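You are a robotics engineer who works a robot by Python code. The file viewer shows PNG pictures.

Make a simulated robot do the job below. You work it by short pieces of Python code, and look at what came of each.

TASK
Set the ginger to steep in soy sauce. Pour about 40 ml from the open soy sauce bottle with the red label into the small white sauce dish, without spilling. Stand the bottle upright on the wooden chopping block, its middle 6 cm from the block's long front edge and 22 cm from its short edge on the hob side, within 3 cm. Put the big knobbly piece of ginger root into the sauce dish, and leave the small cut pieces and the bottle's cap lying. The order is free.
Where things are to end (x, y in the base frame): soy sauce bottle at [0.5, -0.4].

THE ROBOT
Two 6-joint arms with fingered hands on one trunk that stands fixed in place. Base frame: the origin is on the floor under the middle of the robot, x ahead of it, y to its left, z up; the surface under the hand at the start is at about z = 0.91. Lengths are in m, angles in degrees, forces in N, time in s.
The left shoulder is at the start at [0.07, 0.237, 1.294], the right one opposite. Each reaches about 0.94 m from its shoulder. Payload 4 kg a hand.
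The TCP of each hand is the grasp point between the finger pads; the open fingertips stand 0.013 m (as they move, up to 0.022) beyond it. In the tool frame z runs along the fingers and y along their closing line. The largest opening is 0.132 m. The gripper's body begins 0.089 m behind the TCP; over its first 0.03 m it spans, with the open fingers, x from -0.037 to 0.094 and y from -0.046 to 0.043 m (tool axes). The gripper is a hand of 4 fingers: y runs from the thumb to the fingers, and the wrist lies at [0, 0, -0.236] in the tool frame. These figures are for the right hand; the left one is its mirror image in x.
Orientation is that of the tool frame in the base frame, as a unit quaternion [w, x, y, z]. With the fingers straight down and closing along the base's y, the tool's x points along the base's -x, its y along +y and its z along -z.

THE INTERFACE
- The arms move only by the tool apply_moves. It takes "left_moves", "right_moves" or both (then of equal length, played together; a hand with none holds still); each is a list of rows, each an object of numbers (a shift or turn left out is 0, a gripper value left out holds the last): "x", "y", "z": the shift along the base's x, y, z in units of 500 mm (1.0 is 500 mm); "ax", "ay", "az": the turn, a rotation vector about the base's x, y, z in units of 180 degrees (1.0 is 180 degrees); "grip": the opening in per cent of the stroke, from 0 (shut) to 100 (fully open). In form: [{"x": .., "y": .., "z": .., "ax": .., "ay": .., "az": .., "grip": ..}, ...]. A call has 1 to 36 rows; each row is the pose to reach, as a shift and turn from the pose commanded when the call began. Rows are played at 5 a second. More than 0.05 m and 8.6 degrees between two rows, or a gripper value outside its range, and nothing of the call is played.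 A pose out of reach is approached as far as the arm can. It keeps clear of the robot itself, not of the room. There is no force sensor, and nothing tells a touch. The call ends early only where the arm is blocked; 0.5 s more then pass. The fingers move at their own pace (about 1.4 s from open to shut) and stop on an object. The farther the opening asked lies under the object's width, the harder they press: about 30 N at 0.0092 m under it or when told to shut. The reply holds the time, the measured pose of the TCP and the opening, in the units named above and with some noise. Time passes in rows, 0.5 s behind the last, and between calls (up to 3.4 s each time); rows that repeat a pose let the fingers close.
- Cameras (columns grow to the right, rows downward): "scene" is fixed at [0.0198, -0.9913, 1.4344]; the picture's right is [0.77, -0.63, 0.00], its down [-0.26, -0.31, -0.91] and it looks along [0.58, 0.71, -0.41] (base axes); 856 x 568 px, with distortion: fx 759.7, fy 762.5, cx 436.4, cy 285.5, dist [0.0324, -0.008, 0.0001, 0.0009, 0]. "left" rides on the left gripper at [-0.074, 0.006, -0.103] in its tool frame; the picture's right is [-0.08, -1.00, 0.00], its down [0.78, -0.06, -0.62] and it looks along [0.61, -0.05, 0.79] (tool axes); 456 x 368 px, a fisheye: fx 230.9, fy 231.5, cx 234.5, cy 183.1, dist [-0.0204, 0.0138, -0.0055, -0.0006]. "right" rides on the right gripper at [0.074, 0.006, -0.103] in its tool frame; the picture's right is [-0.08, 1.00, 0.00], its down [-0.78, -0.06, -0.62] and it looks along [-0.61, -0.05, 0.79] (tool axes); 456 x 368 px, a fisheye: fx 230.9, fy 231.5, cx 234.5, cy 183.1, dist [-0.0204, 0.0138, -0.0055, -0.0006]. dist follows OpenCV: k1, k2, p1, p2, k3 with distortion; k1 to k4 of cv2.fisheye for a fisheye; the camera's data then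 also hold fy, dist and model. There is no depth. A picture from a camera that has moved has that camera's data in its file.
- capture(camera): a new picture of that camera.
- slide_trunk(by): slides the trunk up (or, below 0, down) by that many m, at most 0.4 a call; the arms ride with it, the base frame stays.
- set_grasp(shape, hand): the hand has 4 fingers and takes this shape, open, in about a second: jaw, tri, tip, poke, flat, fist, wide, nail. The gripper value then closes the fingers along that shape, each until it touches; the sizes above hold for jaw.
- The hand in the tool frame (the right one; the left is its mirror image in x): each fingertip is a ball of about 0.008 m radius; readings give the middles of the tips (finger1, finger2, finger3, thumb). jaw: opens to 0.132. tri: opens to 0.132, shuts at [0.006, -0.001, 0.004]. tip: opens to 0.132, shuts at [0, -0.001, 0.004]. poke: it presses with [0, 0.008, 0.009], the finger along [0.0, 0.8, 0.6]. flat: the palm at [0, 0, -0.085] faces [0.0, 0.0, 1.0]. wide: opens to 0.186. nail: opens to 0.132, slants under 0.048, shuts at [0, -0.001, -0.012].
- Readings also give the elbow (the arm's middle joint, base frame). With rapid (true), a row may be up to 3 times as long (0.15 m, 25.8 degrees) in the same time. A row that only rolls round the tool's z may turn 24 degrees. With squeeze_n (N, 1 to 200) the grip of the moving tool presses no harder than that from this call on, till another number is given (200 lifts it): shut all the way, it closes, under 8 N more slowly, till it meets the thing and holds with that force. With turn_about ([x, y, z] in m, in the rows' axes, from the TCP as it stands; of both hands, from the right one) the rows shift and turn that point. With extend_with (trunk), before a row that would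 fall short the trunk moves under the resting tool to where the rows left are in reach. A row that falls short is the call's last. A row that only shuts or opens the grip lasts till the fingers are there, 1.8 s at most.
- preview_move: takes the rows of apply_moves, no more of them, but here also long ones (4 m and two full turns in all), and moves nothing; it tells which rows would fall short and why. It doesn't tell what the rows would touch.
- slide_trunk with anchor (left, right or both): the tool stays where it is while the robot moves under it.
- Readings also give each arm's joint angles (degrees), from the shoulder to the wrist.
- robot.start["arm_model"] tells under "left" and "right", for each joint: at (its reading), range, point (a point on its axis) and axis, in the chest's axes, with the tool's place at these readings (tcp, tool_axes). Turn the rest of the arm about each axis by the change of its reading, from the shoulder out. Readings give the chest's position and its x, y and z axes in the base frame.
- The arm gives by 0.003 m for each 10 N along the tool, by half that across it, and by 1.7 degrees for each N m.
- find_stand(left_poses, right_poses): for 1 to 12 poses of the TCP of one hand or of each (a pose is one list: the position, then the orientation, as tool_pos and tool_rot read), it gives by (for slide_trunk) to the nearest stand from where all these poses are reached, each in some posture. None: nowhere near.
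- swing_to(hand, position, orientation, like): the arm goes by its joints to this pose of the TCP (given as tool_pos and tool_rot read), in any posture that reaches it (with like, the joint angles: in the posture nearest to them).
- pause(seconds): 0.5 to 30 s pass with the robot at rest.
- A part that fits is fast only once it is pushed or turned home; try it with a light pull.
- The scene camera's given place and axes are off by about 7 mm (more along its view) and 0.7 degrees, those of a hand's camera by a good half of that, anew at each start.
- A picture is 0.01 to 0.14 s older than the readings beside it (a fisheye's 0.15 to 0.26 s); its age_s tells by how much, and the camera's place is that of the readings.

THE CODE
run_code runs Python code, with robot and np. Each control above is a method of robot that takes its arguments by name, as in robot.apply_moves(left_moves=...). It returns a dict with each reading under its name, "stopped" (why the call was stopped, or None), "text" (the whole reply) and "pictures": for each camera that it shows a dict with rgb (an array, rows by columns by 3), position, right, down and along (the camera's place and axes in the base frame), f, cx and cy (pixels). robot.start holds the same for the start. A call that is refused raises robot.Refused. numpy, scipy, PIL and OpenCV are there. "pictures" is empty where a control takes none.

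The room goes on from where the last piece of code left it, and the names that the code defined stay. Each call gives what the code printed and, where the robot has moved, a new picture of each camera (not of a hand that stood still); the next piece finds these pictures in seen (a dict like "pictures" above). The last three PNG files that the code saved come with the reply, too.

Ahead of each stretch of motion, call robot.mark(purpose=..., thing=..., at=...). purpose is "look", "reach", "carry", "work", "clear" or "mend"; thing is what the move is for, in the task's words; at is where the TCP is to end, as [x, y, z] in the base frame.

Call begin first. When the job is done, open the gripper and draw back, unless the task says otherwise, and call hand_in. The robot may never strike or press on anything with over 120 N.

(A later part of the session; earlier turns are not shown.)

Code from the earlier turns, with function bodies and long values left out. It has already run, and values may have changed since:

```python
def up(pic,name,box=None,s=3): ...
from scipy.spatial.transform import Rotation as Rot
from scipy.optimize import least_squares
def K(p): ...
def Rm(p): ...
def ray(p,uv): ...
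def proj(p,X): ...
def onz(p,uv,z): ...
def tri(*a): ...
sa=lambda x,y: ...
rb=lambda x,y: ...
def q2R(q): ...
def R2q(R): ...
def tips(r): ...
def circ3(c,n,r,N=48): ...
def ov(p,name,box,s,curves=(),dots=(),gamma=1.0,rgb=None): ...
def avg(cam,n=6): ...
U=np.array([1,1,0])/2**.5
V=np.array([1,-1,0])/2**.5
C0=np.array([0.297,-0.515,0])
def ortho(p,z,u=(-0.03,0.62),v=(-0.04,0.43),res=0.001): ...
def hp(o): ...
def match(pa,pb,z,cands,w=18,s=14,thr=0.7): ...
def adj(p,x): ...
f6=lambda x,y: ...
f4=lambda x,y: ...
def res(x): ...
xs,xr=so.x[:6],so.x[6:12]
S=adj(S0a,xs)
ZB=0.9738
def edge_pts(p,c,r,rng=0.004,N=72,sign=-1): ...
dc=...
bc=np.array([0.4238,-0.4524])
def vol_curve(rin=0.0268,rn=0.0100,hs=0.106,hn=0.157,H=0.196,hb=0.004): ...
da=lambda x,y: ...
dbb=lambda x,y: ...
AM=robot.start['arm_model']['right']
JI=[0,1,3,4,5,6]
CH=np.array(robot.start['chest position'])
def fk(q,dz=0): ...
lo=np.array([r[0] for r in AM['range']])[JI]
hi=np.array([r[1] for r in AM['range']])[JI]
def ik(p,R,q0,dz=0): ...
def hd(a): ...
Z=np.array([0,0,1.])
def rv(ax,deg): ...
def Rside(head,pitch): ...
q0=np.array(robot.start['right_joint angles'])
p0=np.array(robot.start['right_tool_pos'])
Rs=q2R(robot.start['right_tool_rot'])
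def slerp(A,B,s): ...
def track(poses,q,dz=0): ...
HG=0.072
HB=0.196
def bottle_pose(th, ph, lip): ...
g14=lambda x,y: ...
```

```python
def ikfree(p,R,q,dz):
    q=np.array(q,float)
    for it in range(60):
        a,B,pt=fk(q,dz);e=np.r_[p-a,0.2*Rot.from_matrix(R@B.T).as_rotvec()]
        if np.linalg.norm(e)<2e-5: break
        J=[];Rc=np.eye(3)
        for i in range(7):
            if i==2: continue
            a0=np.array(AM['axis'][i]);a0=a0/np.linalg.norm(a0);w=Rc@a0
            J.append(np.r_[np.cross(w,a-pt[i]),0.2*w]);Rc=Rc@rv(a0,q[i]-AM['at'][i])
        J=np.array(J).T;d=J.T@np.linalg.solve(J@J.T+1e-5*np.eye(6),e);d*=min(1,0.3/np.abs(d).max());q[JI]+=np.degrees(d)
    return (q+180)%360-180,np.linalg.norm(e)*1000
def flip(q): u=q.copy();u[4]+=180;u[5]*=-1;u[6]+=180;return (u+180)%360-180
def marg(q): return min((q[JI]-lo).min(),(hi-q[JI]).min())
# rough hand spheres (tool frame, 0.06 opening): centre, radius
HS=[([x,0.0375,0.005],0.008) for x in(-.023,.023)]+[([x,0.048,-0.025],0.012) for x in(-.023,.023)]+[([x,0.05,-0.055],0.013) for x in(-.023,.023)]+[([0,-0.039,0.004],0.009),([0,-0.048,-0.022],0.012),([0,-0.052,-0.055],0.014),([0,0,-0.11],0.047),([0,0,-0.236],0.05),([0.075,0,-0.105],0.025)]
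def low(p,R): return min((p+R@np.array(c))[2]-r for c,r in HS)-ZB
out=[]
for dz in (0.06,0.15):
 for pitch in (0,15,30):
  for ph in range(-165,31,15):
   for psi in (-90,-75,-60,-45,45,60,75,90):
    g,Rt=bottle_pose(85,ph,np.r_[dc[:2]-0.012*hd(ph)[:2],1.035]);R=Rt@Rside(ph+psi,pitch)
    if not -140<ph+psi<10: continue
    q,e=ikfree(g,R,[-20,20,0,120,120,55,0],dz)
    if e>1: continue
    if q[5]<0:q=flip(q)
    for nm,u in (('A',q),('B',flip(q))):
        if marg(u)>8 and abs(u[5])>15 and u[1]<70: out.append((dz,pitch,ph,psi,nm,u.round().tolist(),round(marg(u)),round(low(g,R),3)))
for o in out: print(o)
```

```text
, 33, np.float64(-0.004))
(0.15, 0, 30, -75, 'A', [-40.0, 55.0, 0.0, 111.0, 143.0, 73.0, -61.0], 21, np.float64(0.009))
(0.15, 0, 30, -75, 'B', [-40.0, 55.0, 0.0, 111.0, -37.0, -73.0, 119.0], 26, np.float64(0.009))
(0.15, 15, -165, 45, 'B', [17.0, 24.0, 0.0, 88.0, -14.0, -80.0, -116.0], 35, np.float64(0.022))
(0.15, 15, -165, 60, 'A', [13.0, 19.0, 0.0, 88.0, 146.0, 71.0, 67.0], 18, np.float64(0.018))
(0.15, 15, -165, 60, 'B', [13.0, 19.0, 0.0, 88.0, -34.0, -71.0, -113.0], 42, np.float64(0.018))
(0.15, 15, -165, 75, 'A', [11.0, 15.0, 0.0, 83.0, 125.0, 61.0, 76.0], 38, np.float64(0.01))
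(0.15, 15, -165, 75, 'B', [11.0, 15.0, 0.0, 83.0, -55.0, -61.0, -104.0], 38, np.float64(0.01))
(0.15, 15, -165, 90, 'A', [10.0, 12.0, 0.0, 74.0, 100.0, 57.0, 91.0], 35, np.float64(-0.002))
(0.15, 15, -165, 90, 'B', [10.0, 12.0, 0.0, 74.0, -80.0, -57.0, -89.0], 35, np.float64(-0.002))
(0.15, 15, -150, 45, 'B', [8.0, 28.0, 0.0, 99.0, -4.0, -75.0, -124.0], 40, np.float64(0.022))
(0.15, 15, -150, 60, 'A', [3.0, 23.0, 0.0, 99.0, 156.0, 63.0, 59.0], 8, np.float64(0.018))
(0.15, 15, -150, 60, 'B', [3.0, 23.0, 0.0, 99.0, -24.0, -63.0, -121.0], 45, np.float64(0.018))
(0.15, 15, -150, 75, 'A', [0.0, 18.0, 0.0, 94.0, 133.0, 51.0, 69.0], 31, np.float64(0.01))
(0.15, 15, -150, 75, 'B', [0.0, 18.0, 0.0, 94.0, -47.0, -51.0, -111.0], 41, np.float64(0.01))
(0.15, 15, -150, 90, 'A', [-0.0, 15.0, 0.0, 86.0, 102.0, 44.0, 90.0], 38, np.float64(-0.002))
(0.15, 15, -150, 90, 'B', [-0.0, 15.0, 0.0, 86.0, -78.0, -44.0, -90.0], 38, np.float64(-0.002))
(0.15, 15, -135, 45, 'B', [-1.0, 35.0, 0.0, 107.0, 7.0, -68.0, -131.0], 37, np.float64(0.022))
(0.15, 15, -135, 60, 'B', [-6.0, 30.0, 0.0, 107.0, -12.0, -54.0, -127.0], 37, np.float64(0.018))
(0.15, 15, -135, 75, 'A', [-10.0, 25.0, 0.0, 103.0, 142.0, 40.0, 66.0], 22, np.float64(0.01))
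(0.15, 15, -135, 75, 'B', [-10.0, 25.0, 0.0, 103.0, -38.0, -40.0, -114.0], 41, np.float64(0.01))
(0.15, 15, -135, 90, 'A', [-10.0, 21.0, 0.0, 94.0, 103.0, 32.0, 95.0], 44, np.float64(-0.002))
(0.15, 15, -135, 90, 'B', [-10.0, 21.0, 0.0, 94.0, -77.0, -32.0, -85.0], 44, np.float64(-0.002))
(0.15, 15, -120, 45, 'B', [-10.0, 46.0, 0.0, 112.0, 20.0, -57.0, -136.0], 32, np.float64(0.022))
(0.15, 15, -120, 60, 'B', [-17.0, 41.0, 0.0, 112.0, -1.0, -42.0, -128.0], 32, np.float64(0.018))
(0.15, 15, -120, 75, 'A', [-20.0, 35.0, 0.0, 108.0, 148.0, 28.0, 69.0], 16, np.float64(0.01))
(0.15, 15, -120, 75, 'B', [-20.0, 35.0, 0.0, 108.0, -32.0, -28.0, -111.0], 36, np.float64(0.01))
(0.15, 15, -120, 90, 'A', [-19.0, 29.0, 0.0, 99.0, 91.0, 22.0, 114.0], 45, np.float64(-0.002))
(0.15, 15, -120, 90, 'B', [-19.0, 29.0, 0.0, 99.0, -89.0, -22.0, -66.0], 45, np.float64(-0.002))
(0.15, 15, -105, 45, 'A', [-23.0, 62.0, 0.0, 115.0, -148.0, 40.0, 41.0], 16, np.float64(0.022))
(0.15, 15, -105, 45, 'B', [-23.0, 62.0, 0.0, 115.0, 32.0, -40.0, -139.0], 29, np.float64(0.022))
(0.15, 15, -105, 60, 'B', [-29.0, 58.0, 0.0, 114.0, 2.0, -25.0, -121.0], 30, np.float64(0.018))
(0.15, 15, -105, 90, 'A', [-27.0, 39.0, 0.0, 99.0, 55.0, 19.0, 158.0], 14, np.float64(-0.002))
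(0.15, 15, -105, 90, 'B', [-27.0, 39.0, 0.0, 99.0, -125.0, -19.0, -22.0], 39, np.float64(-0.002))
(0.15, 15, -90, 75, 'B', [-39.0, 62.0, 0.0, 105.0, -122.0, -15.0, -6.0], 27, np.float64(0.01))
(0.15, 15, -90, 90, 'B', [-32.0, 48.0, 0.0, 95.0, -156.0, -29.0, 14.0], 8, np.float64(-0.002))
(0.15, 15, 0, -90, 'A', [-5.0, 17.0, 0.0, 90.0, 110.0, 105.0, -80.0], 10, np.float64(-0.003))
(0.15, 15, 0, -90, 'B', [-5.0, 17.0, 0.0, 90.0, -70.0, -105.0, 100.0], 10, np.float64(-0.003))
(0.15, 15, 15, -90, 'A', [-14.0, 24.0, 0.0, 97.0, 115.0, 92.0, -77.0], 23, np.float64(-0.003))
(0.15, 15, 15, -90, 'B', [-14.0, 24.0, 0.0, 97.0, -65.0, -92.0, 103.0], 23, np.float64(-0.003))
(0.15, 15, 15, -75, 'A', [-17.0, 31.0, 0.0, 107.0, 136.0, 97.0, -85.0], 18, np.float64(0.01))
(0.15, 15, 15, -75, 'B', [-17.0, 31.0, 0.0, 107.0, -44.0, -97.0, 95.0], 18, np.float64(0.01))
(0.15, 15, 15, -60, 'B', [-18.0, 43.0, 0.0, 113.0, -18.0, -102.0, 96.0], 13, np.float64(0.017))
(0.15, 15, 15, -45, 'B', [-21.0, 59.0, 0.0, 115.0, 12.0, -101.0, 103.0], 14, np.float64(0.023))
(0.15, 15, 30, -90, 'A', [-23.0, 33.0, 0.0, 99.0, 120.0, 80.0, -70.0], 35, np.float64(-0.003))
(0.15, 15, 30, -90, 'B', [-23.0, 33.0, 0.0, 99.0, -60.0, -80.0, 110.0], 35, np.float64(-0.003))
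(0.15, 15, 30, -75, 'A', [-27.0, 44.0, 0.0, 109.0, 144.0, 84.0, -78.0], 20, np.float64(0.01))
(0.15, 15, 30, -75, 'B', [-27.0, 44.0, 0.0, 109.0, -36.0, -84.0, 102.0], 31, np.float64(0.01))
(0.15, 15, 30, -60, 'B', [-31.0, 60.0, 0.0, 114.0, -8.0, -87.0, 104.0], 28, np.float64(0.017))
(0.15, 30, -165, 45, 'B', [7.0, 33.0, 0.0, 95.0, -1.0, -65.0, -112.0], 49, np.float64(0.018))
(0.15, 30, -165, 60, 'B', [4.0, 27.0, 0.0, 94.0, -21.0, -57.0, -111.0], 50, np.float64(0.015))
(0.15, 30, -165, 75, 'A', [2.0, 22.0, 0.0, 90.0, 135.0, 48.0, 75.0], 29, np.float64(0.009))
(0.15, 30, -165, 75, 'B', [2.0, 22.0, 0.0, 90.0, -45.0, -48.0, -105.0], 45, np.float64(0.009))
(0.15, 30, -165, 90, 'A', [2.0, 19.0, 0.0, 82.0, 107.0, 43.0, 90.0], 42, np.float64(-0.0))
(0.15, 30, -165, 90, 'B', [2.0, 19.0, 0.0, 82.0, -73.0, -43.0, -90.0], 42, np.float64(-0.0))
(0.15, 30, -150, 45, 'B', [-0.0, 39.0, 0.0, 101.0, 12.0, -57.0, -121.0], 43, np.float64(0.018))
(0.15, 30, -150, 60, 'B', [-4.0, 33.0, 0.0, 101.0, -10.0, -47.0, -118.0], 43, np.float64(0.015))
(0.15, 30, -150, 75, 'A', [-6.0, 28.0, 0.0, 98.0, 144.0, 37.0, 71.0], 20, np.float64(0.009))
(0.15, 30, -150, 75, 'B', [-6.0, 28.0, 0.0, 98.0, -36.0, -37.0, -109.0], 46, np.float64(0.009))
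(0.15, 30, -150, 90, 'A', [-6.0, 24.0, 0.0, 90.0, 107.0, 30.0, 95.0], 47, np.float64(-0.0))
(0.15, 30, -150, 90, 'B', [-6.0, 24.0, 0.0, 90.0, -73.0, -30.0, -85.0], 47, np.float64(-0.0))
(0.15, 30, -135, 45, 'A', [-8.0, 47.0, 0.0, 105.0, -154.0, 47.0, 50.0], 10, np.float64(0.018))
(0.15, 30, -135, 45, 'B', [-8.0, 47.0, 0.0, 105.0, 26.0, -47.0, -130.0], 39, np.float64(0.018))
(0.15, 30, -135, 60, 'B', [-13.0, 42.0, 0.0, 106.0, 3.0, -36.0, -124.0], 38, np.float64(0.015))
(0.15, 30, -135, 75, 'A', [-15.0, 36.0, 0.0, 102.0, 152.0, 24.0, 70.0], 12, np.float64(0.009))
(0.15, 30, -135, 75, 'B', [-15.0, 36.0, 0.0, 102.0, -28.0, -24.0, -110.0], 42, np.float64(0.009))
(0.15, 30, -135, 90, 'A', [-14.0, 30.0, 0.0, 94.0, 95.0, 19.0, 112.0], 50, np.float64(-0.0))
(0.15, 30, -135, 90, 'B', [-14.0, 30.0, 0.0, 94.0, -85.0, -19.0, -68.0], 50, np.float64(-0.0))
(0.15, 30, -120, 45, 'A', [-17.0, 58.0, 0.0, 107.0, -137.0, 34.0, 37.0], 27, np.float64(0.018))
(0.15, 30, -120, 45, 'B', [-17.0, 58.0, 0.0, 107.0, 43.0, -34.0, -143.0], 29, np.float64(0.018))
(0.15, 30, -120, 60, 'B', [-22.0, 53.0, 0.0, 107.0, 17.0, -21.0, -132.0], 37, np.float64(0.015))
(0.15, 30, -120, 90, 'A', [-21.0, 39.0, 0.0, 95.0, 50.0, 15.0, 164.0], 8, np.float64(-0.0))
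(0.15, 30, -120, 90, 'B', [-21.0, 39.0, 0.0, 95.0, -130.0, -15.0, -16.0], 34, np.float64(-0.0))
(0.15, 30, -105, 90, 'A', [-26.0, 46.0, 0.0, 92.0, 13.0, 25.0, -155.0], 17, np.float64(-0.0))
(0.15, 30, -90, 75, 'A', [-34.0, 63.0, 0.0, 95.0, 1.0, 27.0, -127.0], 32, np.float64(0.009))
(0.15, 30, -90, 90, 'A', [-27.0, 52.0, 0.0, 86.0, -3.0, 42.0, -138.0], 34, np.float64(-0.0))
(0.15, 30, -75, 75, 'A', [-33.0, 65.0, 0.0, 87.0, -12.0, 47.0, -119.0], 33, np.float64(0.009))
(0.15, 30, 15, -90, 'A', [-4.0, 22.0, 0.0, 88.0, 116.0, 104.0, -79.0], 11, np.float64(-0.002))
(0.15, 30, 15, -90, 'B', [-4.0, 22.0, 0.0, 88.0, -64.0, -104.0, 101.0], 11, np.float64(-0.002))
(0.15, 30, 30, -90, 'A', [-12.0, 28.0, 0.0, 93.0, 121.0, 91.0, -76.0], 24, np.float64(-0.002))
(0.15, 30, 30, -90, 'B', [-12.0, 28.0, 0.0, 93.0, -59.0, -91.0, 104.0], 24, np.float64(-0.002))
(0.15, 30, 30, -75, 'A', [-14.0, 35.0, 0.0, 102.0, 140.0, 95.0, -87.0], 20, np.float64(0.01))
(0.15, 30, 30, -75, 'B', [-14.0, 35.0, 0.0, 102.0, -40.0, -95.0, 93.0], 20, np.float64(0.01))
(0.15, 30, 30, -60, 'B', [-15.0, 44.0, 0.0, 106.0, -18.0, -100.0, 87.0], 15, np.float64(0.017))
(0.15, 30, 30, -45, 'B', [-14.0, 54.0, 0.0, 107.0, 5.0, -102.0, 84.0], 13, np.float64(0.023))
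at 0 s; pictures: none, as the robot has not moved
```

```python
def uv_(p): return np.array([(p-C0)@U,(p-C0)@V,p[2]])
for dz in (0,0.04,0.08,0.12,0.15):
  for head,pitch in ((-45,0),(-45,10)):
    Rg=Rside(head,pitch);pg=np.r_[bc,ZB+HG]
    qg,e=ikfree(pg,Rg,[-30,20,0,120,110,55,-5],dz);qp,e=ikfree(pg-0.06*hd(head),Rg,qg,dz)
    s=''
    for ph,psi in ((-130,72),(-130,80),(-140,72)):
        g,Rt=bottle_pose(85,ph,np.r_[dc[:2]-0.012*hd(ph)[:2],1.042]);R=Rt@Rside(ph+psi,pitch);q,e=ikfree(g,R,[-20,20,0,120,120,55,60],dz);s+=str(q.round()[JI])+str(round(low(g,R),3))
    print(dz,head,pitch,qg.round()[JI],qp.round()[JI],s)
dz=0.12;Rg=Rside(-45,10);qp,e=ikfree(np.r_[bc,ZB+HG]-0.07*hd(-45)+[0,0,.06],Rg,[-30,20,0,120,110,55,-5],dz);print(qp)
for s in np.linspace(0,1,11):
    q=q0+(qp-q0)*s;a,B,pt=fk(q,dz);print(round(s,1),a.round(3),uv_(a).round(3),B[:,2].round(2),B[:,0].round(2),pt[5].round(2),pt[3].round(2))
```

```text
0 -45 0 [-31.  22. 137. 117.  62. -16.] [-38.   3. 142. 105.  49. -19.] [  0.  26. 123. 153.  73.  45.]0.017[ -3.  24. 121. 143.  63.  51.]0.012[  8.  19. 115. 144.  77.  45.]0.017
0 -45 10 [-28.  28. 143. 133.  74. -24.] [-35.   5. 148. 123.  59. -34.] [ -6.  41. 125. 166.  66.  55.]0.019[ -9.  38. 123. 154.  58.  58.]0.013[  2.  30. 119. 157.  72.  50.]0.019
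0.04 -45 0 [-31.  18. 131. 111.  57. -10.] [-39.   2. 136.  98.  47. -10.] [ -3.  24. 119. 149.  67.  48.]0.017[ -6.  22. 117. 138.  58.  55.]0.012[  5.  18. 111. 141.  72.  49.]0.017
0.04 -45 10 [-30.  23. 137. 128.  66. -20.] [-37.   4. 142. 118.  54. -27.] [ -8.  36. 121. 161.  60.  55.]0.019[-11.  33. 119. 149.  52.  60.]0.013[ -0.  27. 115. 153.  66.  52.]0.019
0.08 -45 0 [-32.  15. 125. 104.  53.  -3.] [-39.   2. 129.  92.  46.  -1.] [ -5.  21. 114. 145.  61.  52.]0.017[ -7.  19. 111. 133.  53.  60.]0.012[  3.  16. 107. 137.  67.  54.]0.017
0.08 -45 10 [-31.  19. 131. 123.  60. -16.] [-38.   3. 136. 112.  50. -19.] [-10.  32. 117. 156.  54.  56.]0.019[-12.  29. 114. 143.  46.  63.]0.013[ -2.  24. 111. 149.  61.  55.]0.019
0.12 -45 0 [-31.  12. 118.  98.  51.   4.] [-38.   1. 122.  86.  46.   8.] [ -6.  19. 109. 141.  56.  56.]0.017[ -8.  17. 106. 127.  48.  66.]0.012[  2.  14. 102. 133.  62.  59.]0.017
0.12 -45 10 [-31.  15. 125. 117.  55. -10.] [-38.   3. 129. 106.  48. -11.] [-11.  28. 111. 152.  49.  58.]0.019[-12.  25. 108. 136.  41.  67.]0.013[ -3.  21. 106. 144.  55.  59.]0.019
0.15 -45 0 [-30.  11. 112.  93.  50.  10.] [-37.   1. 116.  81.  46.  14.] [ -6.  17. 105. 137.  52.  59.]0.017[ -8.  15. 101. 122.  45.  71.]0.012[  1.  13.  97. 130.  59.  63.]0.017
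0.15 -45 10 [-31.  13. 120. 113.  52.  -6.] [-38.   2. 124. 102.  46.  -4.] [-11.  25. 107. 147.  44.  60.]0.019[-12.  23. 103. 130.  37.  72.]0.013[ -4.  20. 101. 141.  51.  62.]0.019
[-39.4302   0.1975   0.     139.6789 113.0404  49.2829 -22.9884]
0.0 [ 0.386 -0.555  1.379] [0.035 0.092 1.379] [ 0. -0. -1.] [-1.  0. -0.] [ 0.39 -0.56  1.62] [ 0.08 -0.59  1.47]
0.1 [ 0.391 -0.432  1.316] [0.125 0.008 1.316] [-0.14  0.43 -0.89] [-0.91 -0.42 -0.07] [ 0.42 -0.53  1.53] [ 0.11 -0.6   1.41]
0.2 [ 0.364 -0.325  1.309] [ 0.181 -0.087  1.309] [-0.32  0.77 -0.56] [-0.75 -0.56 -0.35] [ 0.44 -0.51  1.44] [ 0.12 -0.59  1.35]
0.3 [ 0.333 -0.261  1.347] [ 0.205 -0.154  1.347] [-0.44  0.89 -0.06] [-0.67 -0.38 -0.63] [ 0.44 -0.47  1.36] [ 0.12 -0.57  1.28]
0.4 [ 0.32  -0.251  1.4  ] [ 0.203 -0.17   1.4  ] [-0.43  0.78  0.45] [-0.71  0.02 -0.71] [ 0.42 -0.44  1.29] [ 0.1  -0.54  1.23]
0.5 [ 0.331 -0.287  1.437] [ 0.186 -0.137  1.437] [-0.27  0.46  0.85] [-0.77  0.43 -0.48] [ 0.39 -0.4   1.24] [ 0.08 -0.51  1.17]
0.6 [ 0.359 -0.348  1.431] [ 0.161 -0.074  1.431] [-0.01  0.04  1.  ] [-0.75  0.66 -0.03] [ 0.36 -0.36  1.19] [ 0.04 -0.46  1.13]
0.7 [ 0.386 -0.408  1.376] [ 0.139 -0.013  1.376] [ 0.27 -0.36  0.89] [-0.6   0.66  0.45] [ 0.32 -0.32  1.17] [-0.   -0.41  1.11]
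0.8 [ 0.4   -0.441  1.287] [0.125 0.021 1.287] [ 0.5  -0.64  0.58] [-0.35  0.46  0.81] [ 0.28 -0.29  1.15] [-0.05 -0.36  1.1 ]
0.9 [ 0.394 -0.438  1.188] [0.123 0.015 1.188] [ 0.63 -0.75  0.19] [-0.09  0.17  0.98] [ 0.24 -0.26  1.14] [-0.09 -0.3   1.1 ]
1.0 [ 0.374 -0.403  1.106] [ 0.134 -0.025  1.106] [ 0.7  -0.7  -0.17] [ 0.12 -0.12  0.98] [ 0.21 -0.24  1.15] [-0.13 -0.24  1.12]
at 0 s; pictures: none, as the robot has not moved
```

```python
def rows_from(poses,p_ref,R_ref,grips=None):
    out=[]
    for i,(p,R) in enumerate(poses):
        d=(np.array(p)-p_ref)/0.5;a=Rot.from_matrix(R@R_ref.T).as_rotvec()/np.pi
        r=dict(x=float(d[0]),y=float(d[1]),z=float(d[2]),ax=float(a[0]),ay=float(a[1]),az=float(a[2]))
        if grips is not None and grips[i] is not None: r['grip']=float(grips[i])
        out.append(r)
    return out
Rg=Rside(-45,3);pg=np.r_[bc,ZB+HG]
qp,e=ikfree(pg-0.05*hd(-45)+[0,0,.0],Rg,[-30,20,0,120,110,55,-5],0);print(qp)
poses=[fk(q0+(qp-q0)*s)[:2] for s in np.linspace(0.08,1,14)]+[(pg,Rg)]
ph,psi=-130,75
gp,Rt=bottle_pose(85,ph,np.r_[dc[:2]-0.012*hd(ph)[:2],1.042])
for s in np.linspace(0.2,1,5): poses.append((pg+(gp-pg)*s+[0,0,0.03*np.sin(np.pi*s)],rv(np.cross(Z,hd(ph)),85*s)@Rside(-45+(ph+psi+45)*s,3)))
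r=robot.preview_move(right_moves=rows_from(poses,p0,Rs));print(r['text'])
print(robot.find_stand(right_poses=[list(p)+R2q(R) for p,R in poses[13:]])['text'])
```

```text
[-36.0611   6.8511   0.     143.4407 112.7669  53.9661 -23.742 ]
right hand would fall short: row 9 (row 9: the arm can't take that pose from this posture; short by 0.05 m and 331.0 degrees; another posture of the arm reaches the last pose; with extend_with the robot looks for a place from which the rows are in reach)
right fingertips at the last pose, as now bent (base frame): [[0.548, -0.491, 0.971], [0.562, -0.473, 0.97], [0.576, -0.454, 0.968], [0.598, -0.487, 1.113]]
by: 0.0
at 0 s; pictures: scene
```

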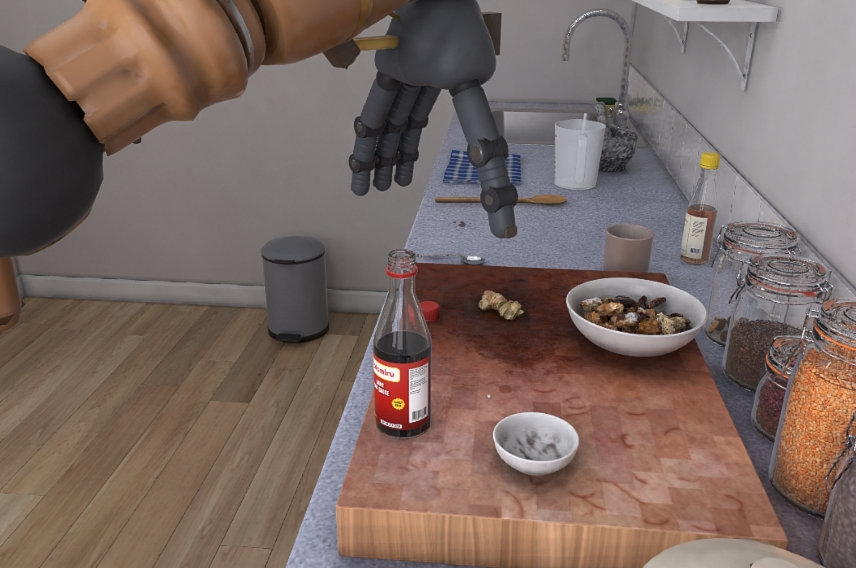

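```python
HG=0.070;DZ=0.09;GH,GP=-45,5
Rg=Rside(GH,GP);pg=np.r_[bc,ZB+HG]+0.002*hd(GH)
ppre=pg-0.065*hd(GH)+[0,0,0.02]
qpre,e=ikfree(ppre,Rg,[-30,20,0,120,110,55,-5],DZ);print(qpre,e)
HO=[([x,0.074,0.005],0.009) for x in(-.023,.023)]+[([x,0.068,-0.025],0.013) for x in(-.023,.023)]+[([x,0.055,-0.055],0.014) for x in(-.023,.023)]+[([0,-0.076,0.004],0.009),([0,-0.068,-0.022],0.013),([0,-0.055,-0.055],0.015),([0,0,-0.12],0.05),([0,0,-0.18],0.045),([0,0,-0.236],0.055),([0.075,0,-0.105],0.03)]
def bdist(X,b):
    h=X[2]-ZB;r=np.interp(h,[0,.106,.157,.196],[.03,.03,.015,.015]);d=np.linalg.norm(X[:2]-b)-r
    return np.hypot(max(d,0),h-.196) if h>.196 else d
def clr(p,R,b=bc,H=HO): return min(bdist(p+R@np.array(c),b)-r for c,r in H)
def qpath(s,dip=35):
    q=q0+(qpre-q0)*s;q[5]-=dip*np.sin(np.pi*s)**1.0;return q
def resample(fn,a,b,dp=0.04,da=7.8,extra=None,ease=True):
    ss=np.linspace(a,b,200);Pp=[fn(s) for s in ss]
    c=[0]+[max(np.linalg.norm(Pp[i+1][0]-Pp[i][0])/dp,np.degrees(Rot.from_matrix(Pp[i+1][1]@Pp[i][1].T).magnitude())/da,(ss[1]-ss[0])*(extra or 0)) for i in range(199)]
    c=np.cumsum(c)
    if ease:
        n=int(np.ceil(c[-1]+1.6));w=np.ones(n);w[0]=w[-1]=0.4
        if n>3: w[1]=w[-2]=0.8
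    else: n=int(np.ceil(c[-1]));w=np.ones(n)
    t=np.cumsum(w)/w.sum()*c[-1];sv=np.interp(t,c,ss);return [fn(s) for s in sv],sv
SM=0.45
A1,s1=resample(lambda s:fk(qpath(s),0)[:2],0,SM,extra=18)
A2,s2=resample(lambda s:fk(qpath(s),DZ)[:2],SM,1,extra=18)
for (p,R),s in zip(A1+A2,np.r_[s1,s2]): print(round(s,2),p.round(3),uv_(p).round(2),R[:,2].round(2),qpath(s).round()[JI],round(clr(p,R),3))
print(robot.preview_move(right_moves=rows_from(A1,p0,Rs))['text'])
```

```text
[-39.1041   1.3854   0.     134.114  102.7124  46.997  -11.6322] 0.01602460055598657
0.01 [ 0.392 -0.545  1.252] [0.05 0.09 1.25] [ 0.01  0.04 -1.  ] [ 26.  96. 102. -76. 113. 102.] 0.072
0.02 [ 0.403 -0.524  1.24 ] [0.07 0.08 1.24] [ 0.02  0.12 -0.99] [ 25.  95. 102. -73. 110. 100.] 0.065
0.04 [ 0.414 -0.497  1.226] [0.1  0.07 1.23] [ 0.04  0.22 -0.98] [ 24.  93. 103. -69. 107.  98.] 0.062
0.07 [ 0.424 -0.469  1.215] [0.12 0.06 1.21] [ 0.05  0.32 -0.95] [ 22.  91. 104. -66. 103.  95.] 0.065
0.09 [ 0.431 -0.44   1.206] [0.15 0.04 1.21] [ 0.05  0.43 -0.9 ] [ 21.  89. 105. -62.  99.  93.] 0.037
0.11 [ 0.437 -0.411  1.201] [0.17 0.03 1.2 ] [ 0.05  0.53 -0.85] [ 19.  87. 105. -58.  96.  90.] 0.022
0.13 [ 0.442 -0.382  1.198] [0.2  0.01 1.2 ] [ 0.05  0.63 -0.77] [ 18.  85. 106. -54.  92.  88.] 0.021
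0.15 [ 0.446 -0.355  1.198] [ 0.22 -0.01  1.2 ] [ 0.05  0.72 -0.69] [ 17.  82. 107. -50.  88.  85.] 0.034
0.18 [ 0.448 -0.33   1.201] [ 0.24 -0.02  1.2 ] [ 0.04  0.8  -0.59] [ 15.  80. 107. -46.  84.  83.] 0.038
0.2 [ 0.45  -0.307  1.207] [ 0.26 -0.04  1.21] [ 0.04  0.87 -0.48] [ 13.  78. 108. -41.  80.  80.] 0.034
0.22 [ 0.452 -0.286  1.215] [ 0.27 -0.05  1.21] [ 0.04  0.93 -0.37] [ 12.  76. 109. -37.  77.  77.] 0.036
0.25 [ 0.453 -0.269  1.224] [ 0.28 -0.06  1.22] [ 0.04  0.97 -0.24] [ 10.  73. 110. -32.  73.  74.] 0.045
0.28 [ 0.456 -0.256  1.234] [ 0.3  -0.07  1.23] [ 0.06  0.99 -0.11] [  9.  71. 111. -28.  69.  71.] 0.039
0.3 [ 0.458 -0.246  1.245] [ 0.3  -0.08  1.24] [0.07 1.   0.02] [  7.  68. 111. -23.  66.  68.] 0.017
0.33 [ 0.461 -0.24   1.255] [ 0.31 -0.08  1.25] [0.1  0.98 0.15] [  5.  66. 112. -18.  62.  65.] -0.005
0.36 [ 0.465 -0.237  1.264] [ 0.32 -0.08  1.26] [0.13 0.95 0.27] [  3.  63. 113. -13.  59.  62.] -0.026
0.38 [ 0.469 -0.238  1.271] [ 0.32 -0.07  1.27] [0.17 0.91 0.39] [  1.  60. 114.  -8.  56.  59.] -0.045
0.41 [ 0.474 -0.242  1.276] [ 0.32 -0.07  1.28] [0.21 0.85 0.49] [ -1.  57. 115.  -3.  53.  55.] -0.059
0.44 [ 0.478 -0.247  1.278] [ 0.32 -0.06  1.28] [0.25 0.79 0.56] [ -2.  55. 116.   1.  51.  53.] -0.049
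0.45 [ 0.48  -0.25   1.278] [ 0.32 -0.06  1.28] [0.28 0.76 0.59] [ -3.  54. 116.   4.  50.  51.] -0.044
0.46 [ 0.482 -0.253  1.368] [ 0.32 -0.05  1.37] [0.3  0.72 0.62] [ -4.  53. 117.   6.  49.  50.] -0.002
0.49 [ 0.486 -0.26   1.366] [ 0.31 -0.05  1.37] [0.34 0.65 0.68] [ -5.  50. 117.  10.  47.  47.] -0.009
0.52 [ 0.49  -0.271  1.361] [ 0.31 -0.04  1.36] [0.4  0.55 0.73] [ -8.  47. 119.  16.  45.  43.] -0.008
0.55 [ 0.493 -0.282  1.353] [ 0.3  -0.03  1.35] [0.46 0.45 0.76] [-10.  44. 120.  22.  43.  40.] 0.005
0.59 [ 0.496 -0.294  1.342] [ 0.3  -0.02  1.34] [0.52 0.35 0.78] [-12.  41. 121.  28.  41.  36.] 0.022
0.62 [ 0.496 -0.307  1.329] [ 0.29 -0.01  1.33] [0.58 0.24 0.78] [-14.  38. 122.  34.  40.  32.] 0.039
0.65 [ 0.495 -0.32   1.313] [0.28 0.   1.31] [0.63 0.13 0.77] [-16.  35. 123.  40.  39.  28.] 0.057
0.69 [ 0.492 -0.333  1.295] [0.27 0.01 1.3 ] [0.67 0.02 0.74] [-19.  31. 124.  47.  39.  24.] 0.059
0.72 [ 0.488 -0.347  1.276] [0.25 0.02 1.28] [ 0.71 -0.09  0.7 ] [-21.  28. 125.  53.  39.  20.] 0.056
0.76 [ 0.481 -0.359  1.254] [0.24 0.02 1.25] [ 0.74 -0.2   0.64] [-23.  25. 126.  59.  39.  16.] 0.046
0.79 [ 0.473 -0.372  1.231] [0.23 0.02 1.23] [ 0.77 -0.3   0.57] [-25.  21. 127.  65.  40.  12.] 0.024
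0.83 [ 0.462 -0.383  1.207] [0.21 0.02 1.21] [ 0.78 -0.39  0.49] [-28.  18. 129.  72.  41.   8.] 0.006
0.86 [ 0.45  -0.393  1.181] [0.19 0.02 1.18] [ 0.79 -0.48  0.39] [-30.  15. 130.  78.  42.   4.] -0.006
0.89 [ 0.436 -0.401  1.154] [0.18 0.02 1.15] [ 0.78 -0.55  0.29] [-32.  12. 131.  84.  43.   0.] 0.005
0.93 [ 0.42  -0.406  1.126] [0.16 0.01 1.13] [ 0.77 -0.62  0.18] [-34.   8. 132.  90.  44.  -3.] 0.018
0.96 [ 0.402 -0.409  1.098] [ 0.15 -0.    1.1 ] [ 0.74 -0.67  0.06] [-37.   5. 133.  96.  45.  -7.] 0.03
0.99 [ 0.387 -0.409  1.075] [ 0.14 -0.01  1.08] [ 0.72 -0.69 -0.04] [-38.   3. 134. 100.  46. -10.] 0.047
1.0 [ 0.379 -0.408  1.064] [ 0.13 -0.02  1.06] [ 0.7  -0.7  -0.09] [-39.   1. 134. 103.  47. -12.] 0.056
every row is in reach
right fingertips at the last pose, as now bent (base frame): [[0.424, -0.263, 1.329], [0.442, -0.275, 1.336], [0.461, -0.287, 1.343], [0.523, -0.218, 1.224]]
at 0 s; pictures: scene
```

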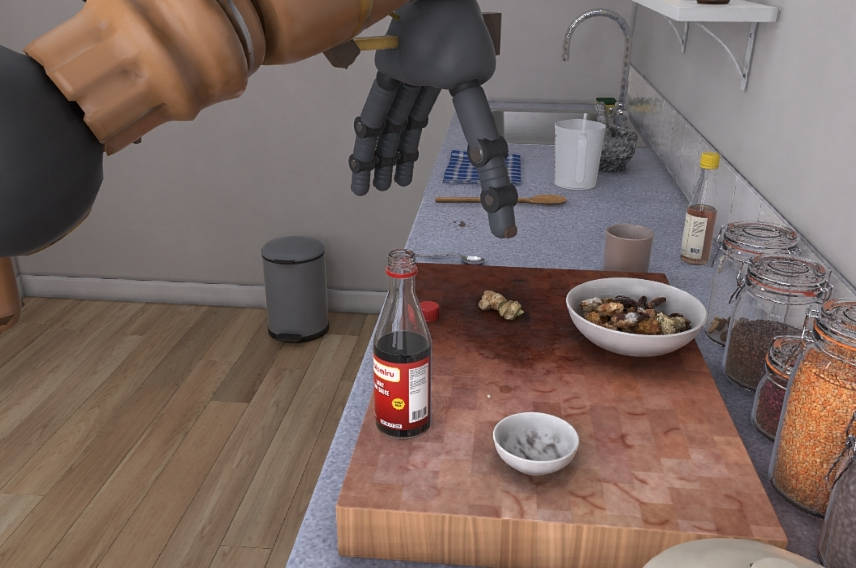

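```python
from scipy.optimize import minimize
AX=np.array([np.array(a)/max(np.linalg.norm(a),1e-9) for a in AM['axis']]);PT=np.array(AM['point']);AT=np.array(AM['at'])
def fkb(Q,dz):
    n=len(Q);R=np.tile(np.eye(3),(n,1,1));t=np.zeros((n,3));ps=[]
    for i in range(7):
        ps.append(R@PT[i]+t)
        if i==2: continue
        Ri=Rot.from_rotvec(np.radians(Q[:,i]-AT[i])[:,None]*AX[i]).as_matrix()
        t=t+np.einsum('nij,nj->ni',R,PT[i]-Ri@PT[i]);R=R@Ri
    o=CH+[0,0,dz];return R@np.array(AM['tcp'])+t+o,R@np.array(AM['tool_axes']).T,np.stack(ps,1)+o
HC=np.array([c for c,r in HO]);HR=np.array([r for c,r in HO])
def clrb(Q,dz,b=bc):
    p,R,ps=fkb(Q,dz);X=p[:,None]+np.einsum('nij,kj->nki',R,HC)
    F=np.stack([ps[:,3]+(ps[:,5]-ps[:,3])*t for t in (0,.25,.5,.75)],1);X=np.concatenate([X,F],1);rr=np.r_[HR,[.075,.07,.06,.055]]
    h=X[...,2]-ZB;r=np.interp(h,[0,.106,.157,.196],[.03,.03,.015,.015]);d=np.linalg.norm(X[...,:2]-b,axis=2)-r
    d=np.where(h>.196,np.hypot(np.maximum(d,0),h-.196),d)-rr
    return d.min(1),p,R
def seg(qa,qb,dz,n=16,b=bc):
    Q=qa+np.linspace(0,1,n)[:,None]*(qb-qa);c,p,R=clrb(Q,dz,b)
    L=np.linalg.norm(np.diff(p,axis=0),axis=1).sum();A=np.degrees(Rot.from_matrix(R[1:]@R[:-1].transpose(0,2,1)).magnitude()).sum()
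    d=p[-1]-p[0];t=np.clip((p-p[0])@d/(d@d),0,1);dev=np.linalg.norm(p-p[0]-t[:,None]*d,axis=1).max()
    return c,L,A,dev,min(p[0,2],p[-1,2])-p[:,2].min(),p,R,Q
def cost(x):
    qm=np.zeros(7);qm[JI]=x;a=seg(q0,qm,0);b=seg(qm,qpre,DZ)
    pen=lambda v:np.sum(np.maximum(v,0)**2)
    return a[1]+b[1]+(a[2]+b[2])/400+3e3*(pen(0.058-a[0])+pen(0.05-b[0])+pen(a[3]-0.15)+pen(a[4]-0.03))+0.01*(pen(qm[3]-138)+pen(30-qm[5])+pen(qm[1]-65)+pen(-8-qm[1]))
best=[]
for x0 in ([10,55,125,-20,70,70],[0,30,130,20,60,40],[20,50,130,-50,90,80]):
    o=minimize(cost,x0,method='Powell',options=dict(maxfev=3000));best.append((o.fun,o.x));print(o.fun,o.x.round())
qm=np.zeros(7);qm[JI]=min(best,key=lambda t:t[0])[1]
for qa,qb,dz in ((q0,qm,0),(qm,qpre,DZ)):
    c,L,A,dev,sink,p,R,Q=seg(qa,qb,dz,11);print('L',L,A,dev,sink)
    for i in range(11): print(p[i].round(3),R[i][:,2].round(2),R[i][:,0].round(2),c[i].round(3))
```

```text
1.774222202777963 [ 47.  65. 114. -53. 130. 132.]
1.8742220281808457 [ 39.  66. 116. -68. 104.  76.]
1.7740943078305365 [ 50.  65. 113. -56. 133. 136.]
L 0.1792444219046931 28.41922290830423 0.015022370030313353 0.005036318369546544
[ 0.386 -0.555  1.259] [ 0. -0. -1.] [-1.  0. -0.] 0.077
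[ 0.386 -0.535  1.256] [-0.    0.06 -1.  ] [-1. -0.  0.] 0.077
[ 0.384 -0.515  1.254] [-0.01  0.12 -0.99] [-1.   -0.01  0.01] 0.08
[ 0.382 -0.495  1.254] [-0.02  0.18 -0.98] [-1.   -0.02  0.01] 0.086
[ 0.38  -0.476  1.255] [-0.03  0.22 -0.97] [-1.   -0.04  0.02] 0.096
[ 0.377 -0.458  1.258] [-0.04  0.27 -0.96] [-1.   -0.07  0.03] 0.088
[ 0.373 -0.441  1.261] [-0.06  0.3  -0.95] [-0.99 -0.1   0.03] 0.078
[ 0.369 -0.425  1.265] [-0.08  0.32 -0.94] [-0.99 -0.13  0.04] 0.073
[ 0.365 -0.41   1.269] [-0.09  0.34 -0.94] [-0.99 -0.16  0.04] 0.071
[ 0.36  -0.396  1.274] [-0.11  0.35 -0.93] [-0.98 -0.2   0.04] 0.073
[ 0.354 -0.384  1.279] [-0.13  0.36 -0.93] [-0.97 -0.24  0.04] 0.077
L 0.7497481166889448 305.4617780429073 0.16225605403690282 0.0
[ 0.354 -0.384  1.369] [-0.13  0.36 -0.93] [-0.97 -0.24  0.04] 0.162
[ 0.325 -0.312  1.349] [-0.41  0.56 -0.72] [-0.75 -0.65 -0.08] 0.151
[ 0.285 -0.267  1.361] [-0.66  0.65 -0.38] [-0.53 -0.76 -0.38] 0.107
[ 0.256 -0.257  1.393] [-0.81  0.58  0.06] [-0.46 -0.57 -0.68] 0.074
[ 0.254 -0.279  1.428] [-0.78  0.38  0.49] [-0.59 -0.2  -0.79] 0.059
[ 0.28  -0.325  1.442] [-0.58  0.09  0.81] [-0.79  0.17 -0.59] 0.053
[ 0.324 -0.378  1.42 ] [-0.27 -0.24  0.93] [-0.9   0.4  -0.16] 0.07
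[ 0.369 -0.422  1.356] [ 0.08 -0.52  0.85] [-0.83  0.43  0.35] 0.08
[ 0.398 -0.444  1.263] [ 0.39 -0.7   0.6 ] [-0.59  0.31  0.75] 0.05
[ 0.401 -0.438  1.158] [ 0.6  -0.76  0.25] [-0.25  0.12  0.96] 0.046
[ 0.379 -0.408  1.064] [ 0.7  -0.7  -0.09] [ 0.06 -0.06  1.  ] 0.056
at 0 s; pictures: none, as the robot has not moved
```

```python
from scipy.interpolate import CubicSpline
def build(x,n=25):
    qm=np.zeros(7);qm[JI]=x[:6];s=np.linspace(0,1,n)[:,None]
    D=np.zeros((2,7));D[:,JI]=x[6:].reshape(2,6)
    return qm,(lambda s:qm+(qpre-qm)*s+np.sin(np.pi*s)*D[0]+np.sin(2*np.pi*s)*D[1])
def rs(x):
    qm,f=build(x);a=seg(q0,qm,0,10);Q=f(np.linspace(0,1,25)[:,None]);c,p,R=clrb(Q,DZ)
    dR=Rot.from_matrix(R[1:]@R[:-1].transpose(0,2,1)).as_rotvec();h=lambda v:np.maximum(np.atleast_1d(v),0)
    w=np.sqrt(8/24)
    return np.concatenate([np.diff(p,axis=0).ravel()/0.04,np.degrees(dR).ravel()/8,np.diff(Q,axis=0).ravel()/16,
      np.diff(a[5],axis=0).ravel()/0.04,np.degrees(Rot.from_matrix(a[6][1:]@a[6][:-1].transpose(0,2,1)).as_rotvec()).ravel()/8,np.diff(a[7],axis=0).ravel()/16,
      600*h(0.06-a[0]),600*h(0.055-c),300*h(a[3]-0.12),300*h(a[4]-0.03),h(Q[:,3]-137),h(28-Q[:,5]),h(Q[:,5]-108),h(Q[:,1]-65),h(-3-Q[:,1]),h(-55-Q[:,0])])
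o=least_squares(rs,np.r_[40,62,116,-55,105,100,np.zeros(12)],diff_step=1e-4,x_scale=10,max_nfev=150)
qm,f2=build(o.x);print(qm.round(1),o.cost)
c,L,A,dev,sink,p,R,Q=seg(q0,qm,0,8);print('L',L,A,dev,sink,c.round(3),p[-1])
A2,s2=resample(lambda s:fk(f2(s),DZ)[:2],0,1,extra=18)
for (p,R),s in zip(A2,s2): print(round(s,2),p.round(3),uv_(p).round(2),R[:,2].round(2),f2(s).round()[JI],clrb(f2(s)[None],DZ)[0].round(3))
```

```text
[ 30.6  65.    0.   97.3 -54.3  83.2 107.5] 27.931846685712742
L 0.26949160283898227 67.59852902387003 0.03403285209271528 0.02999457797943772 [0.077 0.071 0.069 0.07  0.06  0.069 0.08  0.08 ] [ 0.5347 -0.3446  1.2656]
0.02 [ 0.533 -0.329  1.358] [0.3  0.04 1.36] [ 0.28  0.89 -0.35] [ 29.  65.  99. -52.  80. 106.] [0.164]
0.06 [ 0.529 -0.299  1.364] [0.32 0.01 1.36] [ 0.28  0.93 -0.25] [ 25.  65. 104. -48.  72. 104.] [0.153]
0.11 [ 0.52  -0.264  1.37 ] [ 0.34 -0.02  1.37] [ 0.28  0.95 -0.12] [ 20.  65. 109. -42.  63. 101.] [0.138]
0.16 [ 0.509 -0.235  1.373] [ 0.35 -0.05  1.37] [0.27 0.96 0.01] [ 15.  64. 114. -36.  54.  98.] [0.119]
0.21 [ 0.498 -0.212  1.372] [ 0.36 -0.07  1.37] [0.28 0.95 0.14] [ 10.  62. 118. -30.  47.  93.] [0.096]
0.26 [ 0.487 -0.196  1.367] [ 0.36 -0.09  1.37] [0.3  0.92 0.25] [  5.  60. 122. -24.  41.  88.] [0.076]
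0.3 [ 0.477 -0.186  1.359] [ 0.36 -0.11  1.36] [0.34 0.88 0.35] [ -1.  56. 125. -19.  36.  82.] [0.063]
0.35 [ 0.467 -0.181  1.349] [ 0.36 -0.12  1.35] [0.38 0.82 0.43] [ -6.  53. 128. -13.  33.  76.] [0.053]
0.39 [ 0.458 -0.181  1.337] [ 0.35 -0.12  1.34] [0.44 0.74 0.51] [-12.  48. 131.  -7.  30.  69.] [0.059]
0.44 [ 0.45  -0.186  1.325] [ 0.34 -0.12  1.33] [0.5  0.66 0.56] [-17.  44. 133.  -0.  29.  62.] [0.077]
0.48 [ 0.442 -0.195  1.314] [ 0.33 -0.12  1.31] [0.57 0.56 0.6 ] [-21.  39. 134.   6.  28.  55.] [0.1]
0.52 [ 0.436 -0.208  1.302] [ 0.31 -0.12  1.3 ] [0.63 0.45 0.63] [-26.  34. 135.  12.  28.  48.] [0.125]
0.56 [ 0.429 -0.225  1.289] [ 0.3  -0.11  1.29] [0.69 0.33 0.64] [-30.  29. 136.  18.  29.  41.] [0.143]
0.6 [ 0.423 -0.244  1.277] [ 0.28 -0.1   1.28] [0.74 0.21 0.64] [-33.  25. 137.  25.  30.  35.] [0.142]
0.63 [ 0.417 -0.264  1.263] [ 0.26 -0.09  1.26] [0.78 0.09 0.62] [-36.  21. 137.  31.  31.  28.] [0.131]
0.67 [ 0.41  -0.286  1.248] [ 0.24 -0.08  1.25] [ 0.81 -0.04  0.59] [-38.  17. 137.  38.  32.  23.] [0.114]
0.71 [ 0.404 -0.308  1.232] [ 0.22 -0.07  1.23] [ 0.82 -0.17  0.55] [-40.  14. 137.  44.  34.  17.] [0.094]
0.75 [ 0.397 -0.33   1.214] [ 0.2  -0.06  1.21] [ 0.82 -0.29  0.49] [-41.  11. 137.  51.  36.  12.] [0.073]
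0.79 [ 0.39  -0.351  1.194] [ 0.18 -0.05  1.19] [ 0.81 -0.4   0.43] [-42.   9. 137.  59.  37.   7.] [0.056]
0.83 [ 0.384 -0.37   1.172] [ 0.16 -0.04  1.17] [ 0.8  -0.5   0.35] [-42.   6. 136.  67.  39.   3.] [0.054]
0.87 [ 0.38  -0.386  1.148] [ 0.15 -0.03  1.15] [ 0.77 -0.58  0.26] [-42.   5. 136.  75.  41.  -1.] [0.061]
0.91 [ 0.378 -0.398  1.123] [ 0.14 -0.03  1.12] [ 0.75 -0.64  0.16] [-42.   3. 135.  83.  43.  -4.] [0.062]
0.95 [ 0.377 -0.405  1.096] [ 0.13 -0.02  1.1 ] [ 0.73 -0.68  0.05] [-41.   2. 135.  92.  45.  -8.] [0.056]
0.98 [ 0.378 -0.408  1.075] [ 0.13 -0.02  1.07] [ 0.71 -0.7  -0.04] [-40.   2. 134.  99.  46. -10.] [0.056]
1.0 [ 0.379 -0.408  1.064] [ 0.13 -0.02  1.06] [ 0.7  -0.7  -0.09] [-39.   1. 134. 103.  47. -12.] [0.056]
at 0 s; pictures: none, as the robot has not moved
```

```python
pm,Rm_,_=fk(qm,0)
robot.mark(purpose='reach',thing='soy sauce bottle',at=[float(v) for v in pg])
r=robot.swing_to(hand='right',position=[float(v) for v in pm],orientation=R2q(Rm_),like=[float(v) for v in qm])
print(r['text'])
Rv1=robot.capture(camera='right')['pictures']['right'];Sv1=robot.capture(camera='scene')['pictures']['scene'];rv1=r
ok=r['stopped'] is None and np.abs(np.array(r['right_joint angles'])-qm).max()<10
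if ok:
    r=robot.slide_trunk(by=DZ);print(r['text'])
```

```text
time: 3.1
left_tool_pos: [0.4356, 0.3709, 1.1452]
left_tool_rot: [0.0, 0.0, 1.0, -0.001]
left_grip_width: 0.1318
left_shape: jaw
left_fingertips: [[-0.0234, 0.0744, 0.0052], [-0.0006, 0.0737, 0.0048], [0.0232, 0.0742, 0.0047], [-0.0004, -0.0759, 0.0038]]
left_joint angles: [-11.7, 140.3, 0.0, 121.2, -49.2, 55.7, -66.4]
left_elbow: [0.1521, 0.4665, 1.558]
right_tool_pos: [0.5337, -0.3448, 1.2656]
right_tool_rot: [0.196, -0.04, 0.834, 0.515]
right_grip_width: 0.132
right_shape: jaw
right_fingertips: [[0.0231, 0.0742, 0.0049], [-0.0002, 0.0734, 0.0047], [-0.0231, 0.0742, 0.0046], [0.0, -0.0752, 0.0043]]
right_joint angles: [-12.5, 115.3, 0.0, 97.0, 5.5, 61.8, 60.7]
right_elbow: [0.1331, -0.5596, 1.4358]
trunk travel left (down, up): [-0.776, 0.164]
chest position: [0.0017, -0.0015, 1.2931]
chest axes: [[1.0, 0.0003, -0.0001], [-0.0003, 1.0, 0.0002], [0.0001, -0.0002, 1.0]]
at 3 s; pictures: scene, right
```

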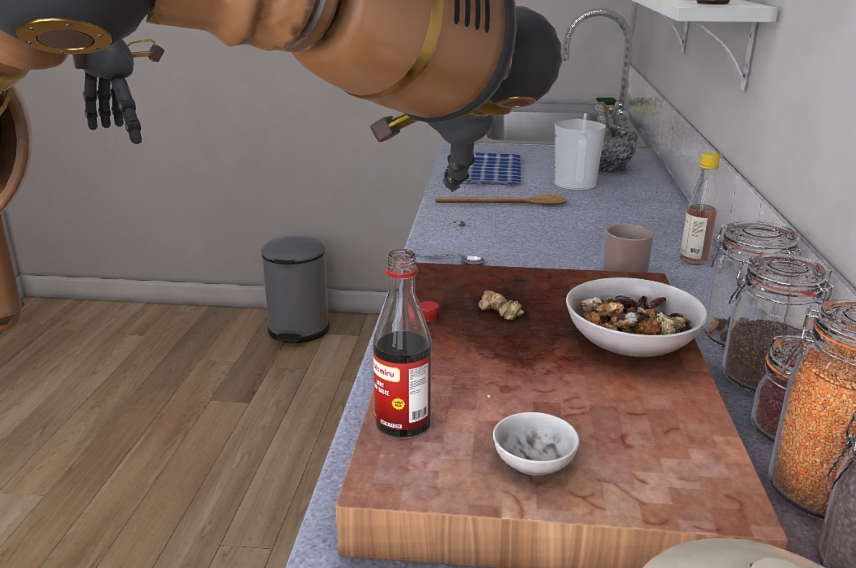

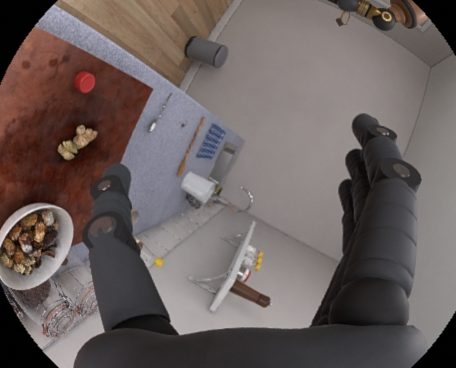

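```python
qc=np.array(rv1['right_joint angles']);print(fk(qc)[0])
Rv1=avg('right')
def rs2(x,dz=DZ):
    qm=np.zeros(7);qm[JI]=x;a=seg(qc,qm,dz,21);b=seg(qm,qpre,dz,6);h=lambda v:np.maximum(np.atleast_1d(v),0)
    dR=lambda R:np.degrees(Rot.from_matrix(R[1:]@R[:-1].transpose(0,2,1)).as_rotvec()).ravel()
    return np.concatenate([np.diff(a[5],axis=0).ravel()/0.04,dR(a[6])/8,np.diff(b[5],axis=0).ravel()/0.04,dR(b[6])/8,
      600*h(0.065-a[0]),600*h(0.055-b[0]),300*h(a[3]-0.16),h(qm[3]-137),h(30-qm[5]),h(qm[1]-25),h(-3-qm[1]),3*h(abs(qm[6])-4)])
o=least_squares(rs2,f2(0.85)[JI],diff_step=1e-4,x_scale=10,max_nfev=100)
qn=np.zeros(7);qn[JI]=o.x;print(qn.round(1),o.cost)
for qa,qb,dz in ((qc,qn,DZ),(qn,qpre,DZ)):
    c,L,A,dev,sink,p,R,Q=seg(qa,qb,dz,11);print('L',L,A,dev,sink)
    for i in range(11): print(p[i].round(3),R[i][:,2].round(2),R[i][:,0].round(2),c[i].round(3),fk(Q[i],dz)[2][5].round(2))
Rv=adj(Rv1,xr)
up(Rv1,'a.png',(35,105,125,180),12)
```

```text
[ 0.536  -0.3454  1.2652]
[  9.   25.2   0.  138.   67.5  86.1  -4. ] 40.46025677560327
L 0.40825249862495705 167.76362788140648 0.11608861391890571 0.0
[ 0.536 -0.345  1.355] [ 0.28  0.88 -0.39] [-0.92  0.13 -0.37] 0.169 [ 0.47 -0.55  1.45]
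[ 0.51  -0.321  1.374] [ 0.24  0.96 -0.14] [-0.9   0.16 -0.42] 0.159 [ 0.45 -0.55  1.41]
[ 0.483 -0.304  1.401] [0.17 0.98 0.14] [-0.86  0.22 -0.46] 0.155 [ 0.44 -0.53  1.37]
[ 0.456 -0.298  1.432] [0.1  0.91 0.4 ] [-0.81  0.31 -0.5 ] 0.118 [ 0.43 -0.51  1.34]
[ 0.427 -0.302  1.462] [0.01 0.77 0.63] [-0.76  0.42 -0.5 ] 0.089 [ 0.42 -0.48  1.31]
[ 0.397 -0.318  1.489] [-0.09  0.57  0.82] [-0.71  0.54 -0.45] 0.071 [ 0.42 -0.45  1.3 ]
[ 0.368 -0.342  1.506] [-0.18  0.32  0.93] [-0.67  0.65 -0.36] 0.064 [ 0.41 -0.42  1.29]
[ 0.341 -0.372  1.513] [-0.26  0.05  0.96] [-0.65  0.73 -0.21] 0.065 [ 0.4  -0.38  1.29]
[ 0.318 -0.404  1.508] [-0.32 -0.23  0.92] [-0.64  0.76 -0.04] 0.076 [ 0.39 -0.35  1.29]
[ 0.3   -0.434  1.49 ] [-0.35 -0.48  0.8 ] [-0.66  0.73  0.15] 0.097 [ 0.38 -0.32  1.3 ]
[ 0.289 -0.458  1.463] [-0.34 -0.7   0.62] [-0.7   0.63  0.33] 0.123 [ 0.37 -0.29  1.32]
L 0.44996688449228867 87.46650224946876 0.07714230567467704 0.0
[ 0.289 -0.458  1.463] [-0.34 -0.7   0.62] [-0.7   0.63  0.33] 0.123 [ 0.37 -0.29  1.32]
[ 0.318 -0.462  1.439] [-0.19 -0.74  0.64] [-0.67  0.58  0.46] 0.126 [ 0.36 -0.29  1.29]
[ 0.345 -0.465  1.41 ] [-0.05 -0.77  0.64] [-0.63  0.52  0.58] 0.133 [ 0.36 -0.28  1.26]
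[ 0.369 -0.466  1.375] [ 0.1  -0.79  0.6 ] [-0.57  0.45  0.69] 0.111 [ 0.35 -0.28  1.23]
[ 0.388 -0.464  1.335] [ 0.23 -0.81  0.54] [-0.5   0.38  0.78] 0.085 [ 0.33 -0.27  1.21]
[ 0.402 -0.461  1.292] [ 0.35 -0.81  0.47] [-0.41  0.31  0.86] 0.066 [ 0.32 -0.27  1.18]
[ 0.41  -0.454  1.246] [ 0.46 -0.81  0.37] [-0.32  0.24  0.92] 0.054 [ 0.3  -0.26  1.16]
[ 0.411 -0.446  1.2  ] [ 0.55 -0.79  0.26] [-0.22  0.16  0.96] 0.05 [ 0.28 -0.26  1.14]
[ 0.407 -0.435  1.153] [ 0.62 -0.77  0.15] [-0.13  0.09  0.99] 0.052 [ 0.26 -0.25  1.12]
[ 0.396 -0.422  1.107] [ 0.67 -0.74  0.03] [-0.03  0.01  1.  ] 0.044 [ 0.24 -0.25  1.1 ]
[ 0.379 -0.408  1.064] [ 0.7  -0.7  -0.09] [ 0.06 -0.06  1.  ] 0.056 [ 0.21 -0.24  1.08]
at 3 s; pictures: a.png
```

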